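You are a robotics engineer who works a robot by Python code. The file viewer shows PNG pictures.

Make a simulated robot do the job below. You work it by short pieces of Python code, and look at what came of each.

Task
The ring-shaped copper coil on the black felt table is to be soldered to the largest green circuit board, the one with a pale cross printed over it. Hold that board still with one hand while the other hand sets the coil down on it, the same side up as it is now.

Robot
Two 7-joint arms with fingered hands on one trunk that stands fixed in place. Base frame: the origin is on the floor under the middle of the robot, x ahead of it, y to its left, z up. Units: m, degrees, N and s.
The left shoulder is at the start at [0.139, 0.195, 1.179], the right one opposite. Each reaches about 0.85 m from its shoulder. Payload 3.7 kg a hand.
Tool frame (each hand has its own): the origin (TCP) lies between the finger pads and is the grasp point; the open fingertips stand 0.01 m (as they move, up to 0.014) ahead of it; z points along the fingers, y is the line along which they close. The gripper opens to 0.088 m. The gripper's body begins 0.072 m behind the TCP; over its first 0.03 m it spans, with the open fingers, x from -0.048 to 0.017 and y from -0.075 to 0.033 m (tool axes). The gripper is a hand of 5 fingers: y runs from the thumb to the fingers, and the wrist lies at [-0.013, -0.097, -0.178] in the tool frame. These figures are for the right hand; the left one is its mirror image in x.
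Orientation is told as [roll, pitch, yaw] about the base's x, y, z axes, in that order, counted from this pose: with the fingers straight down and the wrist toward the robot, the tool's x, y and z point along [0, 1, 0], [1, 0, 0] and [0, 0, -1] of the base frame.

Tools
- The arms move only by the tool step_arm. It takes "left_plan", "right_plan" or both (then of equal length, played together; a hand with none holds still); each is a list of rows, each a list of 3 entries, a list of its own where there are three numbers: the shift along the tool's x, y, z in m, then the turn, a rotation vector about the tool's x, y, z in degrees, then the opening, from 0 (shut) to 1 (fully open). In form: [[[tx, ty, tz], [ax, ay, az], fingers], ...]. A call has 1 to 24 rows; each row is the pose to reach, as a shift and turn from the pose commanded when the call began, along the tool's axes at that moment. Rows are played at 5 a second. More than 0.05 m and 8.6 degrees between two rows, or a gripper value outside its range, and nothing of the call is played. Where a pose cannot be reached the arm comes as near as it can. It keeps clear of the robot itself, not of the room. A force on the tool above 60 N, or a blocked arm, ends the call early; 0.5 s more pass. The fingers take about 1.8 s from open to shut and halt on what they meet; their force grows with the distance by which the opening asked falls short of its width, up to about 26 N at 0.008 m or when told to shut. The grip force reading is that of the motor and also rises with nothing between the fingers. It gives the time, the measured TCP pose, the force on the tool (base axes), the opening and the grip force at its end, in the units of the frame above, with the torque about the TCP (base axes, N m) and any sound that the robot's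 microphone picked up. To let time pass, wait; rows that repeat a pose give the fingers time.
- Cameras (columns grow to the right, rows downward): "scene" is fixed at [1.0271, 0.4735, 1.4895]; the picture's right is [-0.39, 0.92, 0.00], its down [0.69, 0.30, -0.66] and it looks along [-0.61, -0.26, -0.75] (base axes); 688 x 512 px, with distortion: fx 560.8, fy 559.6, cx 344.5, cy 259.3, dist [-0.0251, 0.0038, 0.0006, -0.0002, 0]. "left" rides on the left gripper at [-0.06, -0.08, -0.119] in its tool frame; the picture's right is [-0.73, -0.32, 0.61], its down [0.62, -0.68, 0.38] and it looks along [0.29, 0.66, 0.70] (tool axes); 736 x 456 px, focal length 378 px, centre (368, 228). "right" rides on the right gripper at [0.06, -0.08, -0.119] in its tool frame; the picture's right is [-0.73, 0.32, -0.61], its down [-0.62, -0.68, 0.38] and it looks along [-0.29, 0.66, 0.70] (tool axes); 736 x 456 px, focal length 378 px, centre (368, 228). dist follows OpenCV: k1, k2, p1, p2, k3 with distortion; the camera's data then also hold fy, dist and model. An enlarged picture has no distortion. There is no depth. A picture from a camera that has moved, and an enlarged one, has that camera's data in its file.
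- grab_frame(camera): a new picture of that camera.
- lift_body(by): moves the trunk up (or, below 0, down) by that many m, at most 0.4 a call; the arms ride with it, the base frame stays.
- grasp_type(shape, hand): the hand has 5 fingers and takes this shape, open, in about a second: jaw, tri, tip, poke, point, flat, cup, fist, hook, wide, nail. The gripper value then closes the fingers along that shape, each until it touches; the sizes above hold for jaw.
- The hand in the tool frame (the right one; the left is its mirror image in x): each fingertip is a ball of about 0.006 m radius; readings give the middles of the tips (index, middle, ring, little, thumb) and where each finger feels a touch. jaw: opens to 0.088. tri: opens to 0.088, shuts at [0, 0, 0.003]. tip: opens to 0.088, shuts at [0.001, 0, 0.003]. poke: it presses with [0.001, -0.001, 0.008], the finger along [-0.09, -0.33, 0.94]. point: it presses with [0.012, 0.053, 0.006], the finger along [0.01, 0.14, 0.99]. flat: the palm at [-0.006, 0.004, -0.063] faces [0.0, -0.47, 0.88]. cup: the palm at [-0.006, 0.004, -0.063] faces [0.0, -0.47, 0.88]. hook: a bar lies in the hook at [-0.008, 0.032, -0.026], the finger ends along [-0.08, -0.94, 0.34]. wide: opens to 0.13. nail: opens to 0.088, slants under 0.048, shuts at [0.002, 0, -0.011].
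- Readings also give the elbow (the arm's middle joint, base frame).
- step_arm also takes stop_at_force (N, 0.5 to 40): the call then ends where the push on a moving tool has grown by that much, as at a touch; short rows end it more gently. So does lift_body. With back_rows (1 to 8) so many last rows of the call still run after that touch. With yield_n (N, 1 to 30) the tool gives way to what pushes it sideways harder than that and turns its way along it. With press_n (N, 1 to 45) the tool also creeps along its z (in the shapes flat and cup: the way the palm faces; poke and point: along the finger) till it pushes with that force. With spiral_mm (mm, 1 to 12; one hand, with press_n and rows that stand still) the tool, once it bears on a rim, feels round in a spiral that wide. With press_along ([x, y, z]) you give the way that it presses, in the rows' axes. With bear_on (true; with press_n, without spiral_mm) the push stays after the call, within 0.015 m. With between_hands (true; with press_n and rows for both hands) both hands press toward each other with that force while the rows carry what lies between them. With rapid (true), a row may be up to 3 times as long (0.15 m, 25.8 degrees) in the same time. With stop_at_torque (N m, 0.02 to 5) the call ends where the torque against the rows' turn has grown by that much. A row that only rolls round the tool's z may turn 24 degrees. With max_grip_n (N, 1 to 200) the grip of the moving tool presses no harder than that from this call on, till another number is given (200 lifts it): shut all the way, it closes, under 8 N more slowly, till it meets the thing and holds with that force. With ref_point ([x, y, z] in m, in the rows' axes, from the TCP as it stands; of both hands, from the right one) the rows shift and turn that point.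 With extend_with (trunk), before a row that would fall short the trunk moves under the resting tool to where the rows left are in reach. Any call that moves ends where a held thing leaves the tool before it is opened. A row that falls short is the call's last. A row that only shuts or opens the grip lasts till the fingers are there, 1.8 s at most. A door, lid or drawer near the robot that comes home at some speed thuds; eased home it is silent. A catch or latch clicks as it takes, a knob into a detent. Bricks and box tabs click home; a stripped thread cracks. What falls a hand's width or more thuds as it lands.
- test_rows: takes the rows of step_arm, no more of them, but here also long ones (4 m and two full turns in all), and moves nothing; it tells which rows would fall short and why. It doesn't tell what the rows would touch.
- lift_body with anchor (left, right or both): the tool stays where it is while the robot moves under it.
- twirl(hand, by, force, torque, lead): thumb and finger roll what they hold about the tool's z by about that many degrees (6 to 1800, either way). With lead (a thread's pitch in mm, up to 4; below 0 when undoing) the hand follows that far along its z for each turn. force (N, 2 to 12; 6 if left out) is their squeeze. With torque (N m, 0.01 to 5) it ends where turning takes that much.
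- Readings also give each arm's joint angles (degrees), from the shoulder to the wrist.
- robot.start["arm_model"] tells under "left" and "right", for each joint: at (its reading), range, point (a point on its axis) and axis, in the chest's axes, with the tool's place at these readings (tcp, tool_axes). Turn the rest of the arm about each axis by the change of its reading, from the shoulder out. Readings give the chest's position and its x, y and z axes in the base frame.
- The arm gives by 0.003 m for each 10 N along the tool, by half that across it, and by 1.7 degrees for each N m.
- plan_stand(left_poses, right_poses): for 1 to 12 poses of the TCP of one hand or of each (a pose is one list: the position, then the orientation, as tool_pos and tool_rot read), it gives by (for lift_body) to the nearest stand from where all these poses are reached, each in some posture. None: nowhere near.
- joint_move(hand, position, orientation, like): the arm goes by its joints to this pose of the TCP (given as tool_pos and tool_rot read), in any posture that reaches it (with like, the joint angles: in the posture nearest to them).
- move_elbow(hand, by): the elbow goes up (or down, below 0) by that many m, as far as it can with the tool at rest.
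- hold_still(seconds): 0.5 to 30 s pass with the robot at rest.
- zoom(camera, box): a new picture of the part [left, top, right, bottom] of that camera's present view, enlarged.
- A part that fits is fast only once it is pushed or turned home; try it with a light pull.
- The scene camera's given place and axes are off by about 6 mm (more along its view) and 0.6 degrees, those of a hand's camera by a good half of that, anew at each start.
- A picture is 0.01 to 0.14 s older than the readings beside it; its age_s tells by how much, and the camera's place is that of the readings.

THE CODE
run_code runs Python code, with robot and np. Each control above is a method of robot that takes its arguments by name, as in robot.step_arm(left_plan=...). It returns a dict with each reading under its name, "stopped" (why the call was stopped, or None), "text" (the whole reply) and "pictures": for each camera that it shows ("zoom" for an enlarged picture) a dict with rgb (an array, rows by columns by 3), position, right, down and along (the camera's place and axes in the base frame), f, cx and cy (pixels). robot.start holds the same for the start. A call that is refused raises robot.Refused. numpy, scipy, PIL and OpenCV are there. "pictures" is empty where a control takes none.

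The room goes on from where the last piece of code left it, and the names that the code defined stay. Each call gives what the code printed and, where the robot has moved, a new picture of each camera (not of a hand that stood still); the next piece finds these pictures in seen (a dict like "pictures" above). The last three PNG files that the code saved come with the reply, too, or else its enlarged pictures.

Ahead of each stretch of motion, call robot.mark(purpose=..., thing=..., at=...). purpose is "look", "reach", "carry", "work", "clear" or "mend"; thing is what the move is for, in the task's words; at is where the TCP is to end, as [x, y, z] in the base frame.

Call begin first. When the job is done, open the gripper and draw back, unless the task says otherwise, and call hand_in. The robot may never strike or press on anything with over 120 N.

Request:
begin()

```text
The code runs in /workdir/runs/start0.
time: 0.0
left_tool_pos: [0.3764, 0.464, 1.0534]
left_tool_rot: [0.1, 0.0, 0.0]
left_ft_force: [-0.2, 0.7, 0.0]
left_moment: [-0.01, 0.0, -0.02]
left_width: 0.0873
left_finger_force: 0.1
left_shape: jaw
left_fingertips: [[-0.0044, 0.0491, 0.0022], [0.0096, 0.0495, 0.0034], [0.0227, 0.0502, 0.0002], [0.0358, 0.0488, -0.0162], [-0.0003, -0.05, 0.0009]]
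left_joint angles: [-18.3, 53.6, 72.7, 131.3, 80.3, -94.3, 6.1]
left_elbow: [0.0437, 0.4787, 1.0337]
right_tool_pos: [0.578, 0.0178, 1.0528]
right_tool_rot: [-0.1, -0.1, 0.0]
right_ft_force: [-0.1, -0.8, 0.1]
right_moment: [0.02, 0.0, -0.01]
right_width: 0.0876
right_finger_force: 0.1
right_shape: jaw
right_fingertips: [[0.0046, 0.0496, 0.0017], [-0.0091, 0.0496, 0.0033], [-0.0226, 0.05, 0.0003], [-0.0363, 0.048, -0.0159], [-0.0007, -0.0502, 0.0013]]
right_joint angles: [119.7, 23.7, -94.1, 113.8, -116.4, 86.7, -88.3]
right_elbow: [0.4508, -0.2981, 1.2448]
trunk travel left (down, up): [-0.2, 0.215]
chest position: [0.12, 0.0006, 1.1845]
chest axes: [[0.954, 0.0004, -0.2998], [-0.0004, 1.0, 0.0], [0.2998, 0.0001, 0.954]]
at 0 s; pictures: scene, right, left
```

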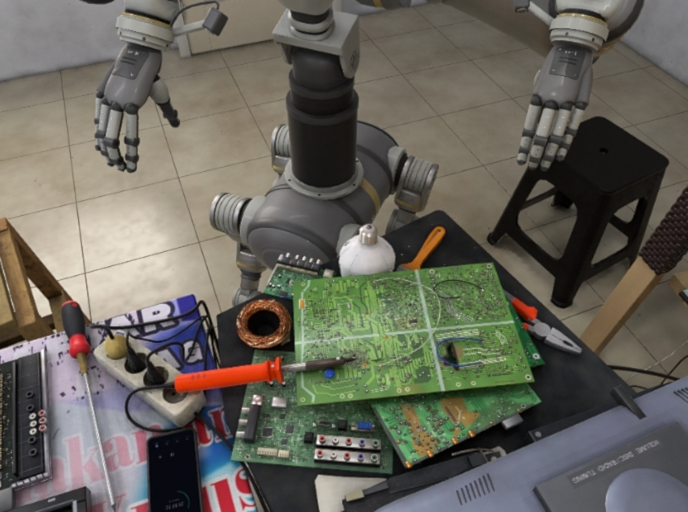

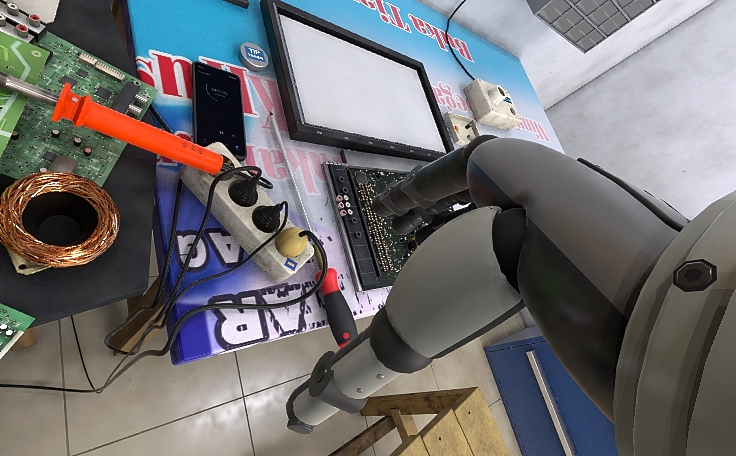

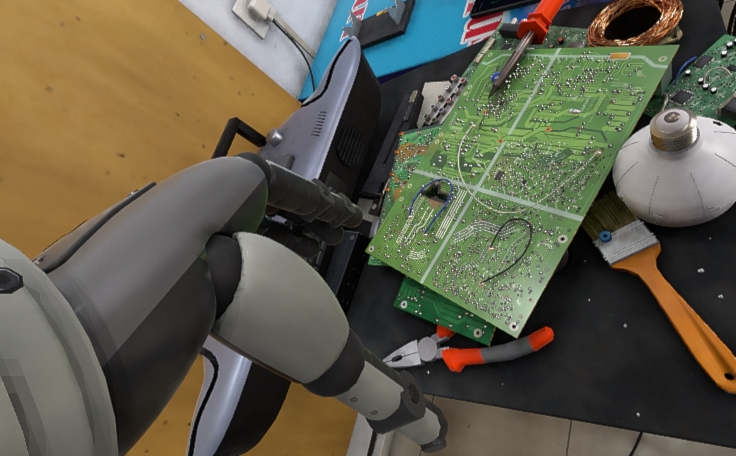

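```python
import numpy as np, cv2, json
from PIL import Image
S=robot.start
print(S.keys())
for k,v in S['pictures'].items():
    print(k,{a:(b if a!='rgb' else b.shape) for a,b in v.items()})
print(S['arm_model'])
z1=robot.zoom(camera='scene',box=[210,240,410,390])
z2=robot.zoom(camera='scene',box=[260,220,600,470])
z3=robot.zoom(camera='right',box=[0,140,200,300])
print(z1['text'])
```

```text
dict_keys(['stopped', 'text', 'time', 'left_tool_pos', 'left_tool_rot', 'left_ft_force', 'left_moment', 'left_width', 'left_finger_force', 'left_shape', 'left_fingertips', 'left_joint angles', 'left_elbow', 'right_tool_pos', 'right_tool_rot', 'right_ft_force', 'right_moment', 'right_width', 'right_finger_force', 'right_shape', 'right_fingertips', 'right_joint angles', 'right_elbow', 'trunk travel left (down, up)', 'chest position', 'chest axes', 'pictures', 'arm_model'])
scene {'position': array([1.0271, 0.4735, 1.4895]), 'right': array([-0.3935,  0.9193,  0.    ]), 'down': array([ 0.692 ,  0.2962, -0.6583]), 'along': array([-0.6052, -0.2591, -0.7527]), 'f': 560.8, 'cx': 344.5, 'cy': 259.3, 'fy': 559.6, 'dist': array([-0.0251,  0.0038,  0.0006, -0.0002,  0.    ]), 'model': 'radial', 'age_s': 0.061, 'rgb': (512, 688, 3)}
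right {'position': array([0.5002, 0.0776, 1.1707]), 'right': array([ 0.324 , -0.7257,  0.6069]), 'down': array([-0.6811, -0.6242, -0.3827]), 'along': array([ 0.6566, -0.2893, -0.6966]), 'f': 378.2, 'cx': 368.0, 'cy': 228.0, 'age_s': 0.049, 'rgb': (456, 736, 3)}
left {'position': array([0.2957, 0.4042, 1.1757]), 'right': array([-0.3216, -0.7276, -0.606 ]), 'down': array([-0.6823,  0.6218, -0.3845]), 'along': array([ 0.6566,  0.2898, -0.6964]), 'f': 378.2, 'cx': 368.0, 'cy': 228.0, 'age_s': 0.044, 'rgb': (456, 736, 3)}
{'left': {'at': [-18.27, 53.56, 72.75, 131.33, 80.25, -94.32, 6.08], 'range': [[-66.0, 170.0], [-23.0, 147.0], [-147.0, 147.0], [2.0, 144.0], [-164.0, 164.0], [-115.0, 115.0], [-172.0, 172.0]], 'point': [[0.02, 0.125, 0.0], [0.02, 0.195, 0.0], [0.0014, 0.2753, -0.0563], [-0.0263, 0.4798, -0.1686], [0.0305, 0.4988, -0.0851], [0.1382, 0.4767, 0.0926], [0.1829, 0.4767, 0.0606]], 'axis': [[0.0, -1.0, 0.0], [0.9496, 0.0, -0.3135], [0.1862, -0.8045, 0.564], [0.832, -0.1761, -0.526], [-0.5153, 0.1054, -0.8505], [-0.0614, -0.9944, -0.086], [-0.8136, 0.0, 0.5815]], 'slides': [False, False, False, False, False, False, False], 'tcp': [0.2839, 0.4641, -0.048], 'tool_axes': [[-0.0002, 1.0, -0.0002], [0.954, 0.0002, 0.2998], [0.2998, -0.0001, -0.954]]}, 'right': {'at': [119.73, 23.67, -94.1, 113.77, -116.39, 86.67, -88.29], 'range': [[-66.0, 170.0], [-23.0, 147.0], [-147.0, 147.0], [2.0, 144.0], [-164.0, 164.0], [-115.0, 115.0], [-172.0, 172.0]], 'point': [[0.02, -0.125, 0.0], [0.02, -0.195, 0.0], [0.0994, -0.2351, 0.0453], [0.2962, -0.3012, 0.1552], [0.3256, -0.2031, 0.1636], [0.3319, 0.0054, 0.1515], [0.3766, 0.0054, 0.1195]], 'axis': [[0.0, -1.0, 0.0], [0.4959, 0.0, -0.8684], [0.7954, -0.4014, 0.4542], [-0.4697, 0.0655, 0.8804], [0.0301, 0.9979, -0.0581], [-0.5816, -0.0298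, -0.813], [0.8133, -0.0001, -0.5818]], 'slides': [False, False, False, False, False, False, False], 'tcp': [0.4776, 0.0179, 0.0108], 'tool_axes': [[0.0001, 1.0, -0.0001], [0.9541, -0.0001, 0.2994], [0.2994, -0.0001, -0.9541]]}}
3.38 times; it has an f, cx and cy of its own
at 0 s; pictures: 002_zoom.png, 003_zoom.png, 004_zoom.png
```

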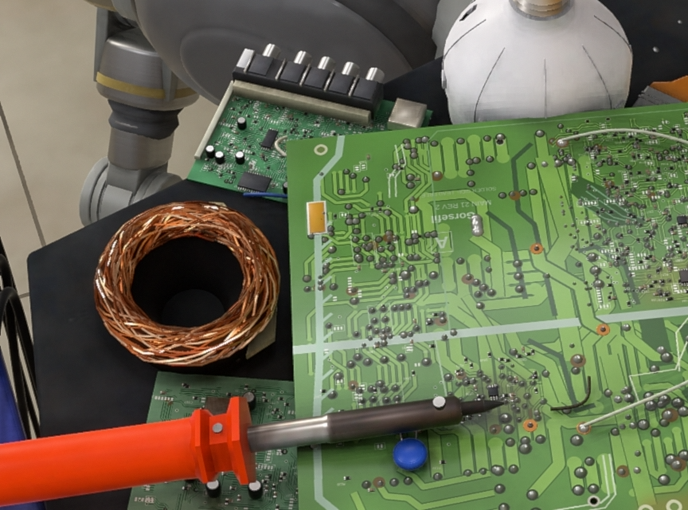

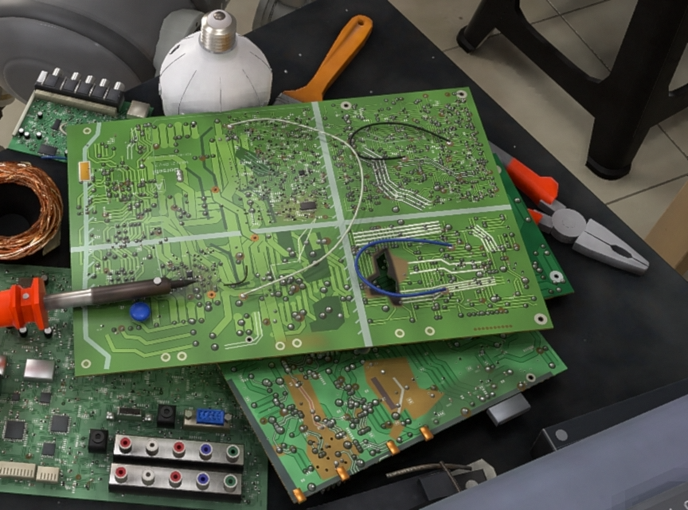

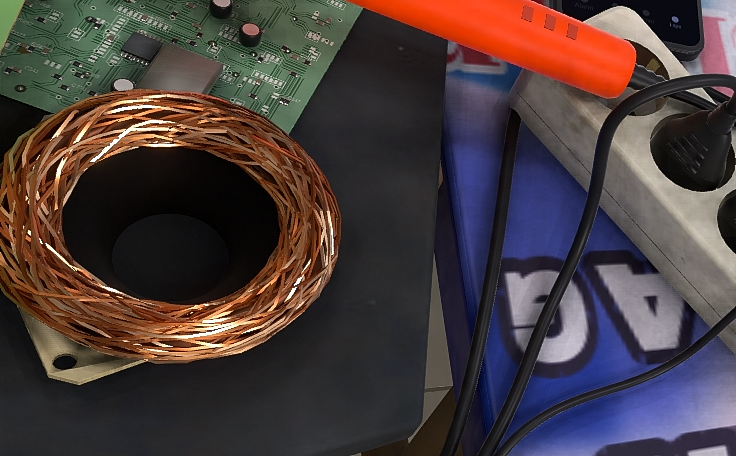

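```python
za=robot.zoom(camera='scene',box=[215,280,325,365])
zb=robot.zoom(camera='left',box=[560,0,736,110])
zc=robot.zoom(camera='left',box=[350,20,700,360])
for z in (z1,z2,z3,za,zb,zc):
    print({a:(b if a!='rgb' else b.shape) for a,b in z['pictures']['zoom'].items()})
```

```text
{'position': array([1.0271, 0.4735, 1.4895]), 'right': array([-0.3935,  0.9193,  0.    ]), 'down': array([ 0.692 ,  0.2962, -0.6583]), 'along': array([-0.6052, -0.2591, -0.7527]), 'f': 1896.5, 'cx': 461.0, 'cy': 65.6, 'age_s': 0.061, 'rgb': (510, 688, 3)}
{'position': array([1.0271, 0.4735, 1.4895]), 'right': array([-0.3935,  0.9193,  0.    ]), 'down': array([ 0.692 ,  0.2962, -0.6583]), 'along': array([-0.6052, -0.2591, -0.7527]), 'f': 1126.6, 'cx': 170.3, 'cy': 80.8, 'age_s': 0.061, 'rgb': (510, 688, 3)}
{'position': array([0.5002, 0.0776, 1.1707]), 'right': array([ 0.324 , -0.7257,  0.6069]), 'down': array([-0.6811, -0.6242, -0.3827]), 'along': array([ 0.6566, -0.2893, -0.6966]), 'f': 1077.7, 'cx': 1048.8, 'cy': 250.8, 'age_s': 0.049, 'rgb': (456, 736, 3)}
{'position': array([1.0271, 0.4735, 1.4895]), 'right': array([-0.3935,  0.9193,  0.    ]), 'down': array([ 0.692 ,  0.2962, -0.6583]), 'along': array([-0.6052, -0.2591, -0.7527]), 'f': 3347.0, 'cx': 789.1, 'cy': -123.9, 'age_s': 0.061, 'rgb': (510, 688, 3)}
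{'position': array([0.2957, 0.4042, 1.1757]), 'right': array([-0.3216, -0.7276, -0.606 ]), 'down': array([-0.6823,  0.6218, -0.3845]), 'along': array([ 0.6566,  0.2898, -0.6964]), 'f': 1567.6, 'cx': -789.5, 'cy': 945.2, 'age_s': 0.044, 'rgb': (456, 736, 3)}
{'position': array([0.2957, 0.4042, 1.1757]), 'right': array([-0.3216, -0.7276, -0.606 ]), 'down': array([-0.6823,  0.6218, -0.3845]), 'along': array([ 0.6566,  0.2898, -0.6964]), 'f': 507.2, 'cx': 242.4, 'cy': 279.0, 'age_s': 0.044, 'rgb': (456, 736, 3)}
at 0 s; pictures: 005_zoom.png, 006_zoom.png, 007_zoom.png
```

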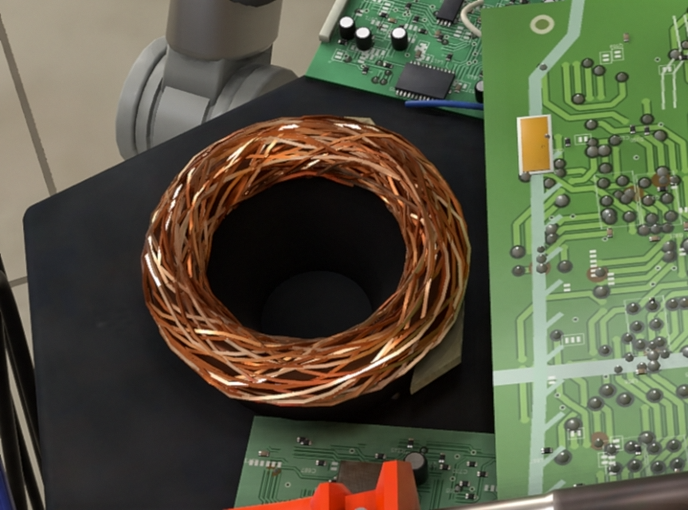

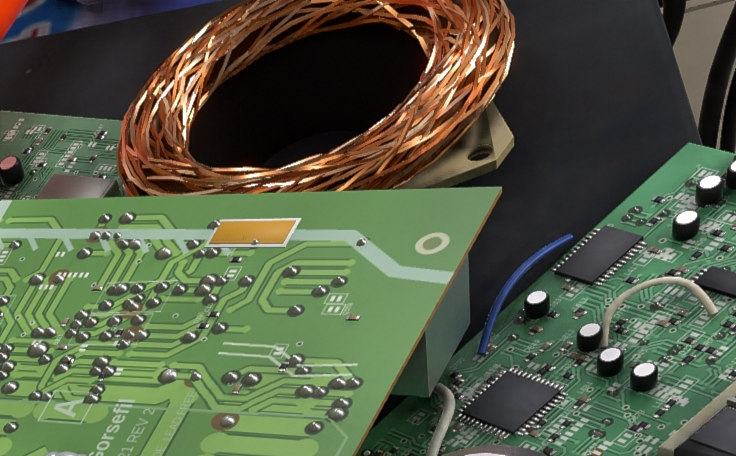

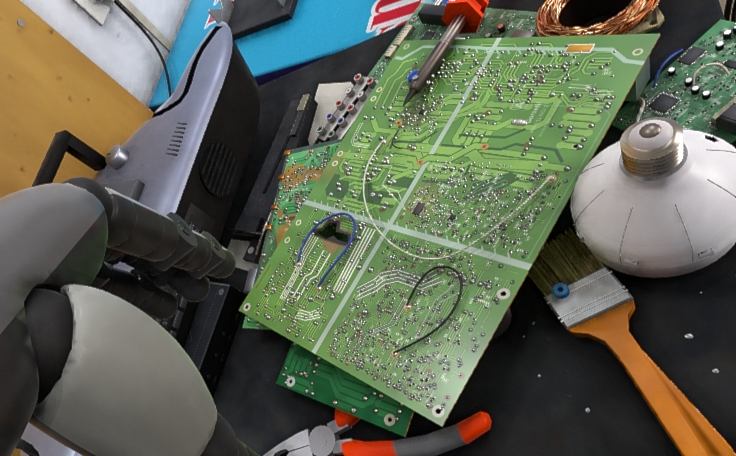

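```python
def ray(p,u,v):
    x=(u-p['cx'])/p['f']; y=(v-p['cy'])/p.get('fy',p['f'])
    if 'dist' in p:
        K=np.array([[p['f'],0,p['cx']],[0,p.get('fy',p['f']),p['cy']],[0,0,1.]])
        x,y=cv2.undistortPoints(np.array([[[u,v]]],float),K,np.array(p['dist'],float))[0,0]
    d=p['right']*x+p['down']*y+p['along']
    return np.array(p['position']),d/np.linalg.norm(d)
def tri(*obs):
    A=np.zeros((3,3));b=np.zeros(3);R=[]
    for p,u,v in obs:
        o,d=ray(p,u,v);M=np.eye(3)-np.outer(d,d);A+=M;b+=M@o;R.append((o,M))
    X=np.linalg.solve(A,b)
    return X.round(4),[round(float(np.linalg.norm(M@(X-o))),4) for o,M in R]
def onz(p,u,v,z):
    o,d=ray(p,u,v);return o+d*(z-o[2])/d[2]
def proj(p,X):
    X=np.atleast_2d(X)-p['position']
    x=X@p['right']/(X@p['along']);y=X@p['down']/(X@p['along'])
    if 'dist' in p:
        k1,k2,p1,p2,k3=p['dist'];r2=x*x+y*y;s=1+k1*r2+k2*r2*r2
        x,y=x*s+2*p1*x*y+p2*(r2+2*x*x),y*s+p1*(r2+2*y*y)+2*p2*x*y
    return np.c_[x*p['f']+p['cx'],y*p.get('fy',p['f'])+p['cy']]
Z=lambda z:z['pictures']['zoom']
Z1,Z2,Z3,ZA,ZB,ZC=map(Z,(z1,z2,z3,za,zb,zc))
P0=S['pictures']
print('hole TL',tri((ZA,542,24),(ZB,432,243)))
print('corner TL',tri((ZA,482,8),(ZB,502,186)))
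print('orange pad',tri((ZA,535,145),(ZB,254,232)))
print('hole TR',tri((Z2,461,95),(ZC,439,411)))
print('hole BR',tri((Z2,541,319),(ZC,248,307)))
print('hole mid near',tri((Z2,346,105),(ZC,504,294)))
print('cross',tri((Z2,346,225),(ZC,389,230)))
print('blue cap',tri((Z2,141,311),(ZC,412,75)))
print('iron tip',tri((Z2,198,281),(ZC,404,104)))
print('bulb top',tri((Z2,219,16),(ZC,650,130)))
print('plate hole',tri((Z3,65,361),(ZB,480,154)))
print('orange dots',tri((Z2,215,189),(ZC,485,146)),tri((Z2,255,237),(ZC,421,162)),tri((Z2,212,295),(ZC,399,124)))
zd=robot.zoom(camera='right',box=[0,0,260,160])
ze=robot.zoom(camera='scene',box=[290,260,440,410])
zf=robot.zoom(camera='scene',box=[400,250,550,400])
ZD,ZE,ZF=map(Z,(zd,ze,zf))
```

```text
hole TL (array([0.5549, 0.2018, 0.8128]), [0.0, 0.0])
corner TL (array([0.5557, 0.1846, 0.8122]), [0.0003, 0.0003])
orange pad (array([0.5908, 0.2172, 0.8132]), [0.0001, 0.0001])
hole TR (array([0.4166, 0.4598, 0.8245]), [0.0022, 0.0022])
hole BR (array([0.5905, 0.5538, 0.8287]), [0.0018, 0.0018])
hole mid near (array([0.4593, 0.3796, 0.8213]), [0.0013, 0.0013])
cross (array([0.5644, 0.4119, 0.8196]), [0.0006, 0.0006])
blue cap (array([0.6863, 0.307 , 0.8227]), [0.0007, 0.0007])
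iron tip (array([0.6548, 0.3337, 0.8314]), [0.0007, 0.0007])
bulb top (array([0.4617, 0.2717, 0.8789]), [0.0001, 0.0001])
plate hole (array([0.5842, 0.1675, 0.7915]), [0.0019, 0.0019])
orange dots (array([0.5711, 0.3143, 0.8182]), [0.0005, 0.0005]) (array([0.5996, 0.356 , 0.8198]), [0.0006, 0.0006]) (array([0.6536, 0.3451, 0.8178]), [0.0007, 0.0007])
at 0 s; pictures: 008_zoom.png, 009_zoom.png, 010_zoom.png
```

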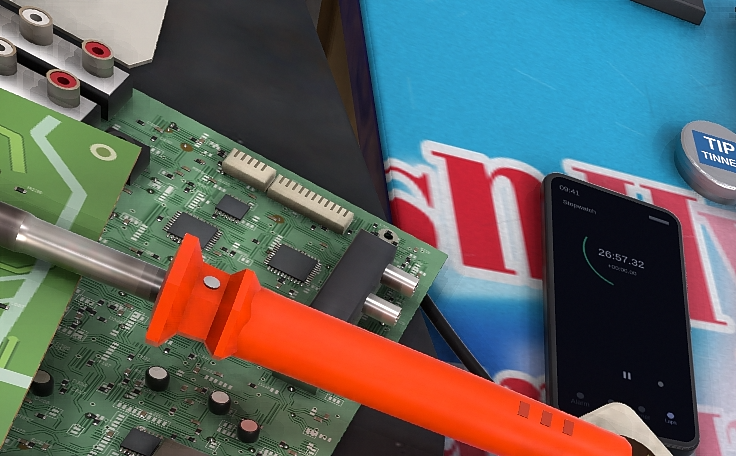

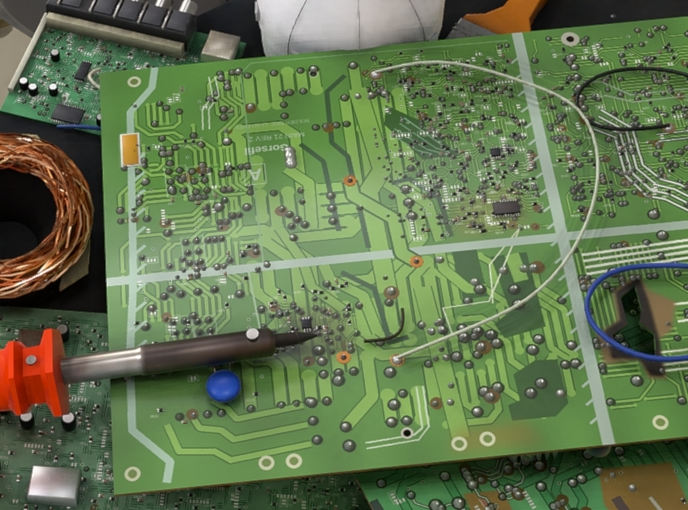

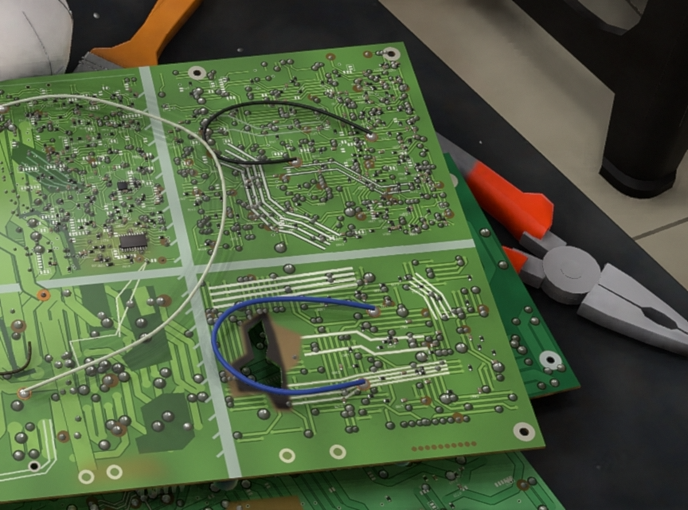

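```python
from scipy.optimize import least_squares
print('hole BL',tri((ZE,133,473),(ZD,103,152)))
print('iron screw',tri((ZE,30,360),(ZD,211,282)))
print('tabcorner',tri((ZA,24,213),(Z3,415,440)))
print('cap on low board',tri((ZA,415,463),(Z3,122,86)))
def mask(p):
    h=cv2.cvtColor(np.ascontiguousarray(p['rgb']),cv2.COLOR_RGB2HSV).astype(int)
    r=p['rgb'].astype(int)
    m=((r[...,0]>r[...,1]+12)&(r[...,0]>r[...,2]+18)&(r[...,0]>50))
    return m.astype(np.uint8)
outs=[]
for n,p in (('A',ZA),('3',Z3),('B',ZB)):
    m=mask(p); m=cv2.morphologyEx(m,cv2.MORPH_CLOSE,np.ones((9,9),np.uint8))
    num,lab,st,_=cv2.connectedComponentsWithStats(m)
    seed={'A':(180,260),'3':(305,230),'B':(160,140)}[n]
    mm=(lab==lab[seed[1],seed[0]]).astype(np.uint8)
    cs,hi=cv2.findContours(mm,cv2.RETR_CCOMP,cv2.CHAIN_APPROX_NONE)
    im=p['rgb'].copy(); cv2.drawContours(im,cs,-1,(0,255,255),1)
    Image.fromarray(im).save(f'c{n}.png'); outs.append((p,cs,hi))
    print(n,[len(c) for c in cs])
```

```text
hole BL (array([0.7314, 0.2892, 0.8177]), [0.0016, 0.0016])
iron screw (array([0.7095, 0.2347, 0.8315]), [0.0021, 0.0021])
tabcorner (array([0.6289, 0.0852, 0.7604]), [0.0032, 0.0032])
cap on low board (array([0.665 , 0.2213, 0.7779]), [0.0025, 0.0025])
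A [884, 533]
3 [968, 163, 542]
B [1163, 56, 558]
at 0 s; pictures: cA.png, c3.png, cB.png
```

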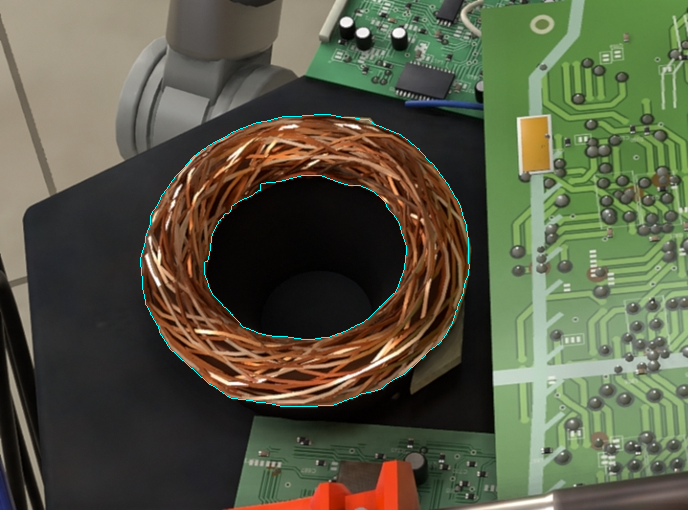

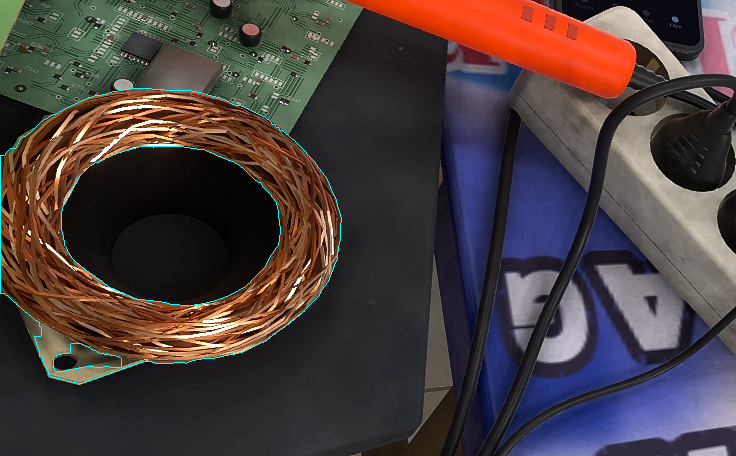

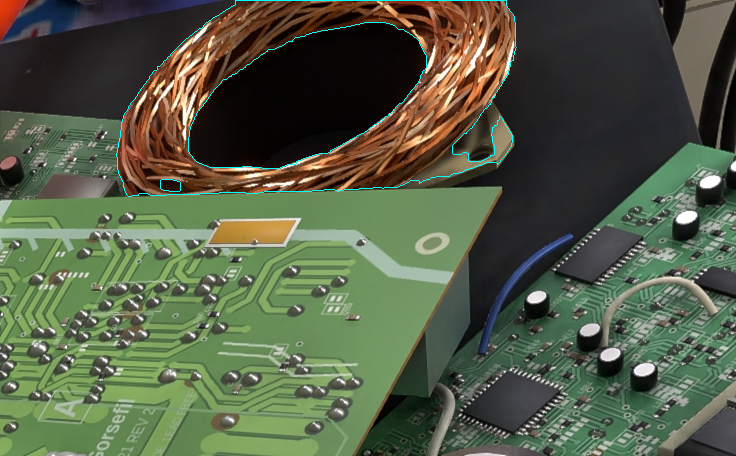

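```python
pts=[]
for (p,cs,hi),n in zip(outs,'A3B'):
    for c in cs:
        if len(c)<400: continue
        c=c[::6,0,:].astype(float)
        if n=='3': c=c[(c[:,0]>3)&~((c[:,1]>300)&(c[:,0]<150)&(c[:,1]>300))]
        if n=='B': c=c[(c[:,1]>3)&(c[:,1]<178)&~((c[:,0]>410)&(c[:,1]>90))]
        pts.append((n,p,np.array([ray(p,u,v)[1] for u,v in c])))
th=np.linspace(0,2*np.pi,360,endpoint=False)
def res(q,use,off=True):
    out=[]
    for n,p,D in pts:
        if n not in use: continue
        c=q[:3].copy()
        if off and n=='3': c=c+q[6]*p['right']
        C=c+q[3]*np.c_[np.cos(th),np.sin(th),0*th]
        s=np.array([1,1,q[4]/q[5]])
        V=(C-p['position'])*s; DD=D*s; DD/=np.linalg.norm(DD,axis=1)[:,None]
        d=np.sqrt(np.maximum((V**2).sum(1)[None]-(DD@V.T)**2,0)).min(1)
        out.append(d-q[4])
    return np.concatenate(out)
for use in ('AB','A3','3B','A3B'):
    r=least_squares(res,[.62,.16,.8,.035,.009,.009,0],args=(use,False),loss='soft_l1',f_scale=.001)
    print(use,r.x.round(4),np.std(r.fun).round(5))
for n,p in (('A',ZA),('3',Z3),('B',ZB)):
    Image.fromarray((255*(p['rgb']/255.)**0.45).astype(np.uint8)).save(f'g{n}.png')
```

```text
AB [ 6.2340000e-01  1.6640000e-01 -4.0682478e+03  5.2200000e-02
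  3.8300000e-02  4.0690470e+03  0.0000000e+00] 0.0
A3 [6.2900000e-01 1.6850000e-01 1.0608915e+03 4.2100000e-02 1.4900000e-02
 1.0601052e+03 0.0000000e+00] 0.0
3B [ 6.2870000e-01  1.7030000e-01 -2.1193369e+03  4.6100000e-02
  2.2200000e-02  2.1201589e+03  0.0000000e+00] 0.0
A3B [6.2890000e-01 1.6900000e-01 5.1458487e+03 4.7300000e-02 3.7700000e-02
 5.1450555e+03 0.0000000e+00] 0.0
at 0 s; pictures: gA.png, g3.png, gB.png
```

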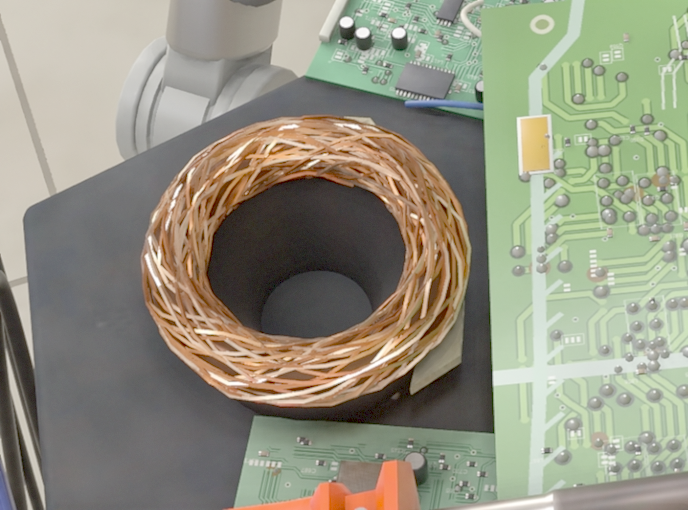

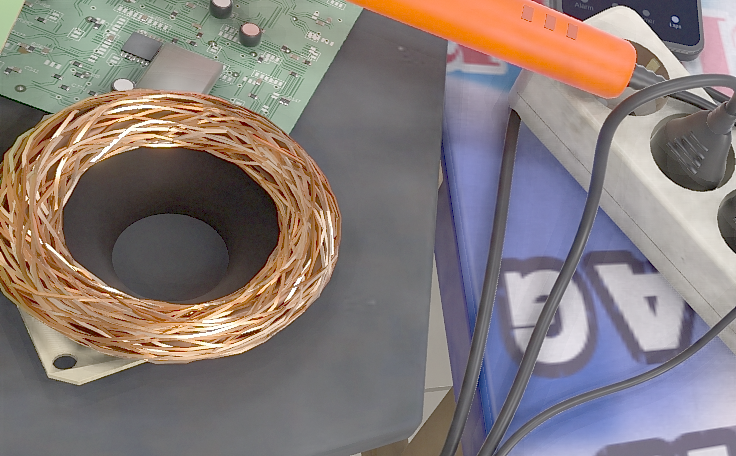

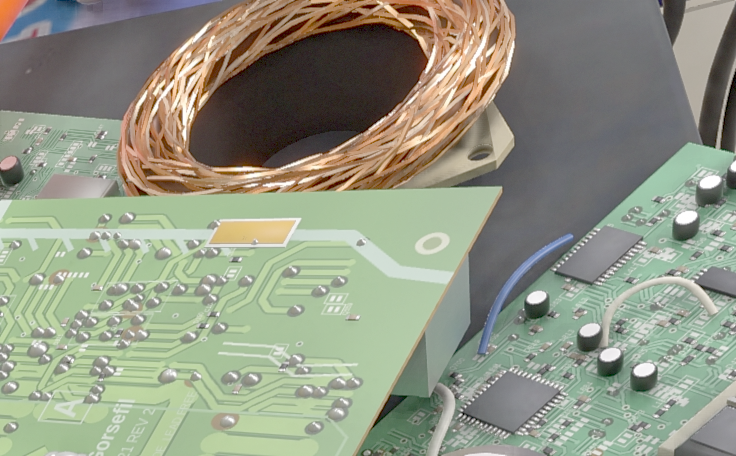

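```python
for use in ('AB','A3','3B','A3B'):
    r=least_squares(res,[.62,.16,.8,.035,.009,.009,0],args=(use,False),loss='soft_l1',f_scale=.001,bounds=([.55,.1,.76,.02,.004,.004,-.01],[.7,.22,.85,.05,.015,.015,.01]))
    print(use,r.x.round(4),np.std(r.fun).round(5))
r=least_squares(res,[.62,.16,.8,.035,.009,.009,0],args=('A3B',True),loss='soft_l1',f_scale=.001,bounds=([.55,.1,.76,.02,.004,.004,-.01],[.7,.22,.85,.05,.015,.015,.01]))
print(r.x.round(4),np.std(r.fun).round(5))
print('foot centre',tri((ZA,317,316),(Z3,171,258)))
for z in (.755,.76,.765,.77):
    a=onz(Z3,112,258,z);b=onz(Z3,230,258,z);print(z,np.linalg.norm(a-b).round(4),onz(Z3,171,258,z).round(4),onz(ZA,317,316,z).round(4))
for z in (.785,.79,.795):
    print(z,[onz(Z3,u,v,z).round(3) for u,v in ((20,312),(50,377),(80,383),(145,361),(65,361))],[onz(ZA,u,v,z).round(3) for u,v in ((412,393),(461,362),(464,310),(372,119))],[onz(ZB,u,v,z).round(3) for u,v in ((497,108),(513,140),(497,166),(420,183),(480,154))])
```

```text
AB [0.6316 0.1718 0.7931 0.0358 0.004  0.015  0.    ] 0.00128
A3 [0.6333 0.1752 0.7972 0.0338 0.005  0.015  0.    ] 0.00157
3B [0.6286 0.1767 0.7999 0.0337 0.0079 0.0087 0.    ] 0.0013
A3B [0.6326 0.1746 0.7961 0.0346 0.004  0.015  0.    ] 0.00188
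[ 0.6332  0.1738  0.7961  0.0339  0.0075  0.0101 -0.0056] 0.0014
foot centre (array([0.6321, 0.1755, 0.7698]), [0.0026, 0.0026])
0.755 0.0296 [0.6354 0.1813 0.755 ] [0.6256 0.1673 0.755 ]
0.76 0.0292 [0.6338 0.18   0.76  ] [0.6283 0.1694 0.76  ]
0.765 0.0289 [0.6321 0.1788 0.765 ] [0.6311 0.1715 0.765 ]
0.77 0.0285 [0.6305 0.1775 0.77  ] [0.6338 0.1736 0.77  ]
0.785 [array([0.592, 0.187, 0.785]), array([0.582, 0.169, 0.785]), array([0.585, 0.163, 0.785]), array([0.598, 0.157, 0.785]), array([0.587, 0.17 , 0.785])] [array([0.653, 0.212, 0.785]), array([0.64 , 0.219, 0.785]), array([0.626, 0.213, 0.785]), array([0.582, 0.164, 0.785])] [array([0.595, 0.151, 0.785]), array([0.584, 0.157, 0.785]), array([0.581, 0.164, 0.785]), array([0.592, 0.175, 0.785]), array([0.587, 0.163, 0.785])]
0.79 [array([0.591, 0.186, 0.79 ]), array([0.581, 0.168, 0.79 ]), array([0.583, 0.162, 0.79 ]), array([0.597, 0.156, 0.79 ]), array([0.586, 0.169, 0.79 ])] [array([0.655, 0.214, 0.79 ]), array([0.643, 0.221, 0.79 ]), array([0.629, 0.215, 0.79 ]), array([0.585, 0.166, 0.79 ])] [array([0.591, 0.155, 0.79 ]), array([0.58, 0.16, 0.79]), array([0.577, 0.167, 0.79 ]), array([0.588, 0.178, 0.79 ]), array([0.583, 0.166, 0.79 ])]
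0.795 [array([0.59 , 0.184, 0.795]), array([0.58 , 0.167, 0.795]), array([0.582, 0.161, 0.795]), array([0.595, 0.155, 0.795]), array([0.585, 0.168, 0.795])] [array([0.658, 0.216, 0.795]), array([0.645, 0.223, 0.795]), array([0.632, 0.217, 0.795]), array([0.588, 0.168, 0.795])] [array([0.587, 0.158, 0.795]), array([0.577, 0.163, 0.795]), array([0.574, 0.17 , 0.795]), array([0.584, 0.181, 0.795]), array([0.58 , 0.169, 0.795])]
at 0 s; pictures: none, as the robot has not moved
```

```python
B=np.array([[0.5549,0.2018,0.8128],[0.5557,0.1846,0.8122],[0.5908,0.2172,0.8132],[0.4166,0.4598,0.8245],[0.5905,0.5538,0.8287],[0.4593,0.3796,0.8213],[0.5644,0.4119,0.8196],[0.5711,0.3143,0.8182],[0.5996,0.356,0.8198],[0.6536,0.3451,0.8178],[0.7314,0.2892,0.8177]])
pl=np.linalg.lstsq(np.c_[B[:,:2],np.ones(len(B))],B[:,2],rcond=None)[0];print(pl,(np.c_[B[:,:2],np.ones(len(B))]@pl-B[:,2]).round(4))
bz=lambda x,y:pl[0]*x+pl[1]*y+pl[2]
def top(p,x0,x1,y0,y1,s,zf,name,grid=0.05):
    xs=np.arange(x1,x0,-1/s);ys=np.arange(y1,y0,-1/s)
    X,Y=np.meshgrid(xs,ys,indexing='ij')
    uv=proj(p,np.c_[X.ravel(),Y.ravel(),zf(X,Y).ravel()]).reshape(*X.shape,2).astype(np.float32)
    im=cv2.remap(np.ascontiguousarray(p['rgb']),uv[...,0],uv[...,1],cv2.INTER_CUBIC)
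    for x in np.arange(np.ceil(x0/grid)*grid,x1,grid):
        r=int((x1-x)*s);cv2.line(im,(0,r),(im.shape[1],r),(255,255,0),1);cv2.putText(im,f'{x:.2f}',(2,r-2),0,.4,(255,255,255),1)
    for y in np.arange(np.ceil(y0/grid)*grid,y1,grid):
        c=int((y1-y)*s);cv2.line(im,(c,0),(c,im.shape[0]),(255,255,0),1);cv2.putText(im,f'{y:.2f}',(c+2,12),0,.4,(255,255,255),1)
    Image.fromarray(im).save(name);return im
zg=robot.zoom(camera='scene',box=[220,210,580,480]);ZG=Z(zg)
top(ZG,.38,.8,.08,.6,2000,bz,'t1.png');top(P0['left'],.38,.8,.08,.6,2000,bz,'t2.png')
zh=robot.zoom(camera='left',box=[400,170,640,360]);ZH=Z(zh)
Image.fromarray((255*(ZH['rgb']/255.)**0.6).astype(np.uint8)).save('h.png')
```

```text
[-0.00090565  0.04321031  0.80464016] [ 0.0001 -0.0001  0.0003 -0.0004 -0.0007 -0.0007  0.0023 -0.0005 -0.0003
  0.0012 -0.0012]
at 0 s; pictures: t1.png, t2.png, h.png
```

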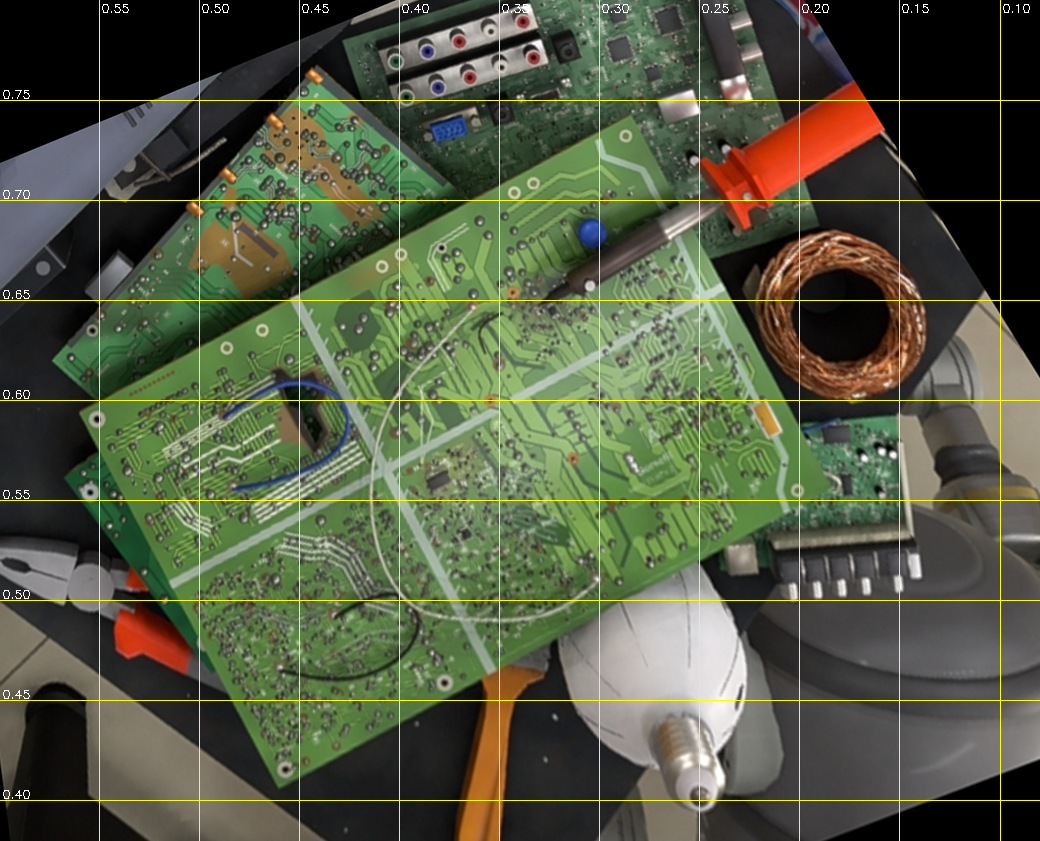

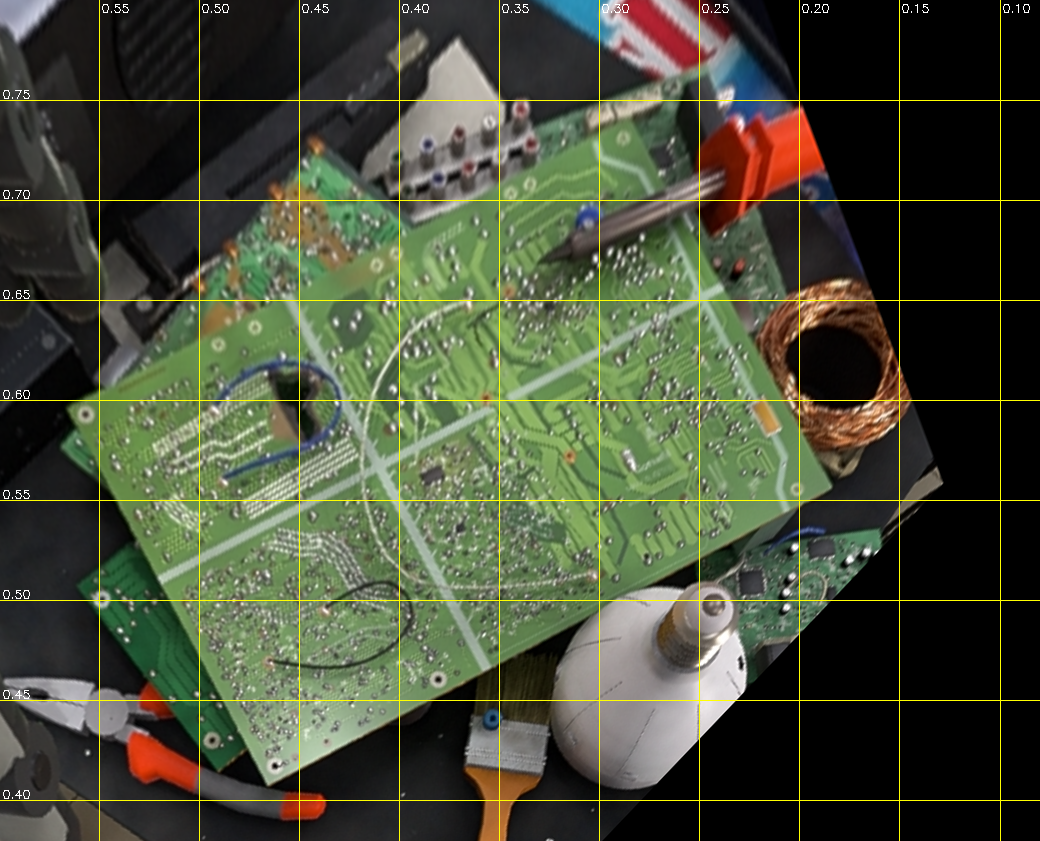

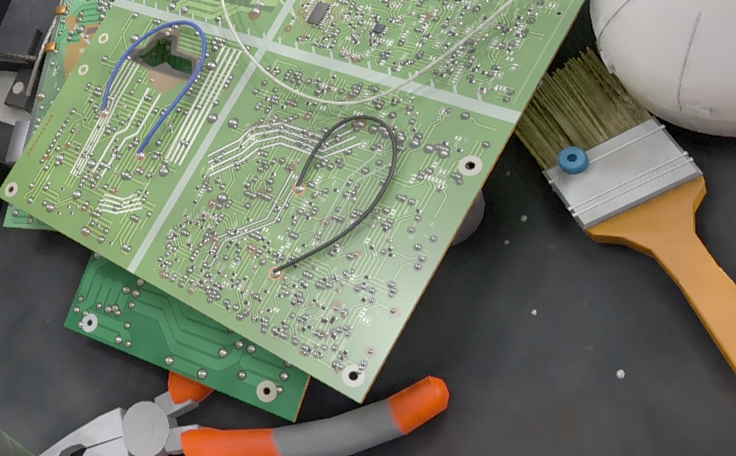

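```python
from scipy.spatial.transform import Rotation as Rot, Slerp
R0=np.array([[0,1,0],[1,0,0],[0,0,-1.]]).T
def RR(rpy): return Rot.from_euler('xyz',rpy,degrees=True).as_matrix()@R0
def pose(r,h): return np.array(r[h+'_tool_pos'],float),RR(r[h+'_tool_rot'])
def row(c,p,R,g):
    return [list(map(float,c[1].T@(np.array(p)-c[0]))),list(map(float,Rot.from_matrix(c[1].T@R).as_rotvec(degrees=True))),float(g)]
def ease(n):
    t=np.arange(1,n+1)/n; return 0.5*t+0.5*(3*t*t-2*t**3)
def bez(P,t):
    P=[np.array(p,float) for p in P]
    while len(P)>1: P=[(1-t)*a+t*b for a,b in zip(P[:-1],P[1:])]
    return P[0]
def path(c,ctrl,R,g0,g1,n):
    sl=Slerp([0,1],Rot.from_matrix([c[1],R]))
    return [row(c,bez([c[0]]+ctrl,t),sl(min(1,t)).as_matrix(),g0+(g1-g0)*t) for t in ease(n)]
def show(r,hs=('left','right')):
    print('stopped',r['stopped'],'t',r.get('time'))
    for h in hs:
        print(h,{k[len(h)+1:]:v for k,v in r.items() if k.startswith(h+'_')})
cL=pose(S,'left');cR=pose(S,'right')
RL=RR([0,0,-10]);RG=RR([0,0,38])
pL=path(cL,[[.52,.447,.98],[.535,.443,.85]],RL,1,.25,12)
pR=path(cR,[[.62,.16,1.0],[.629,.173,.885]],RG,1,.85,12)
print(robot.test_rows(left_plan=pL,right_plan=pR)['text'])
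seq=[row(cR,p,RG,.8) for p in ([.629,.173,.885],[.629,.173,.797],[.629,.173,.89],[.57,.30,.89],[.57,.30,.853],[.57,.30,.95])]
print(robot.test_rows(right_plan=seq)['text'])
print(robot.test_rows(left_plan=[row(cL,[.535,.443,.85],RL,.25),row(cL,[.535,.443,.82],RL,.25)])['text'])
```

```text
every row is in reach
left fingertips at the last pose, as now bent (base frame): [[0.582, 0.429, 0.849], [0.586, 0.443, 0.848], [0.588, 0.457, 0.851], [0.589, 0.47, 0.867], [0.486, 0.451, 0.85]]
right fingertips at the last pose, as now bent (base frame): [[0.665, 0.208, 0.883], [0.674, 0.197, 0.882], [0.683, 0.186, 0.885], [0.689, 0.175, 0.901], [0.59, 0.143, 0.884]]
every row is in reach
right fingertips at the last pose, as now bent (base frame): [[0.606, 0.334, 0.948], [0.616, 0.324, 0.947], [0.624, 0.313, 0.95], [0.631, 0.301, 0.966], [0.531, 0.27, 0.949]]
every row is in reach
left fingertips at the last pose, as now bent (base frame): [[0.582, 0.429, 0.819], [0.586, 0.443, 0.818], [0.588, 0.457, 0.821], [0.589, 0.47, 0.837], [0.486, 0.451, 0.82]]
at 0 s; pictures: scene
```

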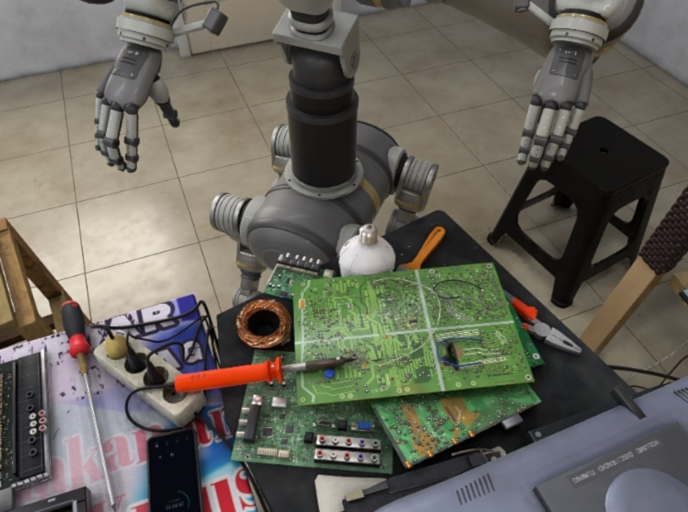

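```python
print(robot.test_rows(left_plan=[row(cL,[.529,.443,.85],RL,.2),row(cL,[.529,.443,.826],RL,.2),row(cL,[.529,.443,.826],RL,.2)],right_plan=[row(cR,p,RG,.8) for p in ([.629,.173,.885],[.57,.30,.89],[.57,.305,.853])])['text'])
robot.mark(purpose='reach',thing='copper coil (right hand) and largest green circuit board (left hand)',at=[.629,.173,.875])
r=robot.grasp_type(shape='wide',hand='right');show(r,('right',))
pL=path(cL,[[.515,.447,.98],[.529,.443,.85]],RL,1,.2,12)
pR=path(cR,[[.62,.16,1.0],[.629,.173,.875]],RG,1,.84,12)
r=robot.step_arm(left_plan=pL,right_plan=pR);show(r)
cL=(np.array([.529,.443,.85]),RL);cR=(np.array([.629,.173,.875]),RG)
```

```text
every row is in reach
left fingertips at the last pose, as now bent (base frame): [[0.576, 0.429, 0.825], [0.58, 0.443, 0.824], [0.582, 0.457, 0.827], [0.583, 0.47, 0.843], [0.48, 0.451, 0.826]]
right fingertips at the last pose, as now bent (base frame): [[0.606, 0.34, 0.851], [0.615, 0.329, 0.85], [0.624, 0.318, 0.853], [0.63, 0.307, 0.869], [0.531, 0.275, 0.852]]
stopped None t 0.9
right {'tool_pos': [0.578, 0.0175, 1.0527], 'tool_rot': [-0.1, -0.1, 0.0], 'ft_force': [-0.6, -1.0, -0.1], 'moment': [0.0, -0.03, -0.04], 'width': 0.1241, 'finger_force': 0.0, 'shape': 'wide', 'fingertips': [[0.0048, 0.0682, -0.0093], [-0.0091, 0.0688, -0.0089], [-0.0238, 0.0702, -0.0139], [-0.0375, 0.0609, -0.0267], [-0.0011, -0.0699, -0.0116]], 'joint angles': [119.7, 23.7, -94.1, 113.8, -116.4, 86.6, -88.3], 'elbow': [0.4508, -0.2981, 1.2448]}
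stopped None t 3.8
left {'tool_pos': [0.5311, 0.4435, 0.8506], 'tool_rot': [-0.1, -0.1, -10.1], 'ft_force': [0.6, 0.1, -0.1], 'moment': [-0.02, 0.01, 0.01], 'width': 0.02, 'finger_force': 0.0, 'shape': 'jaw', 'fingertips': [[-0.0051, 0.0154, 0.0033], [0.0085, 0.0152, 0.0035], [0.0235, 0.0145, 0.0007], [0.0359, 0.017, -0.0099], [-0.0002, -0.0173, 0.0022]], 'joint angles': [-1.7, 74.2, 5.3, 105.5, 68.6, -43.7, 5.0], 'elbow': [0.1397, 0.5174, 1.0876]}
right {'tool_pos': [0.6288, 0.1736, 0.8752], 'tool_rot': [0.0, -0.1, 38.0], 'ft_force': [0.1, -0.1, 0.8], 'moment': [0.02, 0.02, 0.02], 'width': 0.1097, 'finger_force': 0.0, 'shape': 'wide', 'fingertips': [[0.0047, 0.0589, -0.004], [-0.0091, 0.0607, -0.0028], [-0.0233, 0.0611, -0.0056], [-0.0355, 0.056, -0.0237], [-0.0002, -0.0594, -0.0045]], 'joint angles': [100.4, 2.3, -103.6, 78.7, -124.9, 49.3, -125.1], 'elbow': [0.4696, -0.1787, 1.1327]}
at 4 s; pictures: scene, right, left
```

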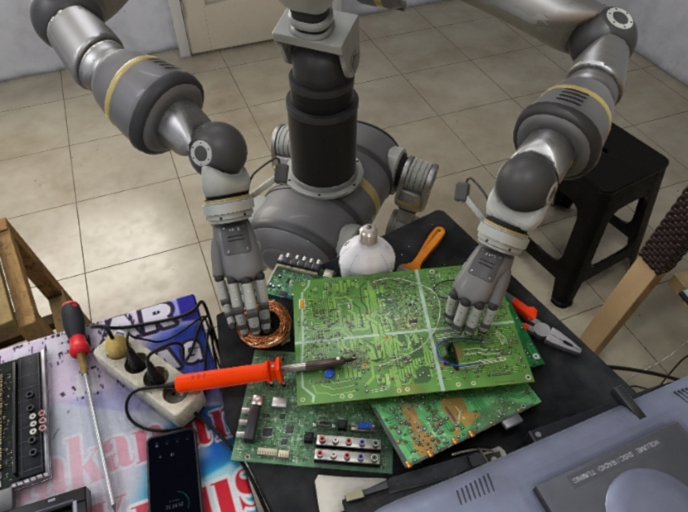

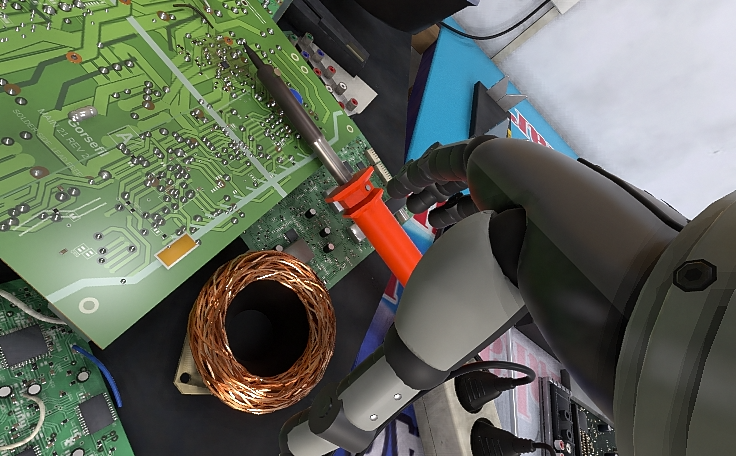

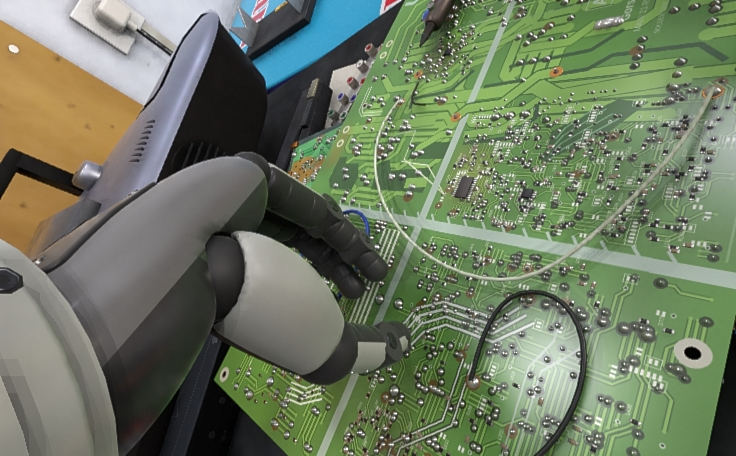

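```python
P1={k:dict(v) for k,v in seen.items()}
zi=robot.zoom(camera='right',box=[130,230,400,430]);ZI=Z(zi)
m=cv2.morphologyEx(mask(ZI),cv2.MORPH_CLOSE,np.ones((11,11),np.uint8))
num,lab,st,_=cv2.connectedComponentsWithStats(m)
sd=proj(ZI,[.63,.141,.805])[0].astype(int)
mm=(lab==lab[sd[1],sd[0]]).astype(np.uint8)
cs,_=cv2.findContours(mm,cv2.RETR_CCOMP,cv2.CHAIN_APPROX_NONE)
im=(255*(ZI['rgb']/255.)**0.6).astype(np.uint8);cv2.drawContours(im,cs,-1,(0,255,255),1);Image.fromarray(im).save('i.png')
print([len(c) for c in cs])
print('TL hole',tri((P1['right'],89,305),(ZA,542,24),(ZB,432,243)))
print('pad',tri((P1['right'],177,251),(ZA,535,145),(ZB,254,232)))
print('plate hole R-R',tri((P1['right'],186,379),(Z3,65,361)),tri((P1['right'],186,379),(ZB,480,154)))
print('mid hole L-L',tri((P1['left'],693,353),(ZC,504,294)),tri((P1['left'],693,353),(Z2,346,105)))
print('cross',tri((P1['left'],418,223),(ZC,389,230)),tri((P1['left'],418,223),(Z2,346,225)))
print('orange',tri((P1['left'],557,72),(P1['right'],12,89)),tri((P1['left'],557,72),(Z2,215,189)))
print('blackwire end',tri((P1['left'],473,383),(ZH,300,188)),tri((P1['left'],473,383),(ZF,296,161)))
zj=robot.zoom(camera='right',box=[0,20,260,220]);ZJ=Z(zj)
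Image.fromarray(ZJ['rgb']).save('j.png')
```

```text
[1393, 605]
TL hole (array([0.5541, 0.2059, 0.8166]), [0.0052, 0.0041, 0.0028])
pad (array([0.5898, 0.2209, 0.8167]), [0.0048, 0.0038, 0.0027])
plate hole R-R (array([0.588 , 0.1712, 0.7801]), [0.0004, 0.0004]) (array([0.5819, 0.1699, 0.7946]), [0.0022, 0.0022])
mid hole L-L (array([0.4548, 0.3814, 0.8309]), [0.0001, 0.0001]) (array([0.4561, 0.3787, 0.8175]), [0.001, 0.001])
cross (array([0.5529, 0.411 , 0.8366]), [0.0016, 0.0016]) (array([0.5664, 0.4114, 0.8223]), [0.0001, 0.0001])
orange (array([0.5549, 0.3124, 0.8216]), [0.0108, 0.0108]) (array([0.5705, 0.3131, 0.8177]), [0.0005, 0.0005])
blackwire end (array([0.4875, 0.4359, 0.8345]), [0.0001, 0.0001]) (array([0.4918, 0.4364, 0.8235]), [0.0026, 0.0026])
at 4 s; pictures: i.png, j.png
```

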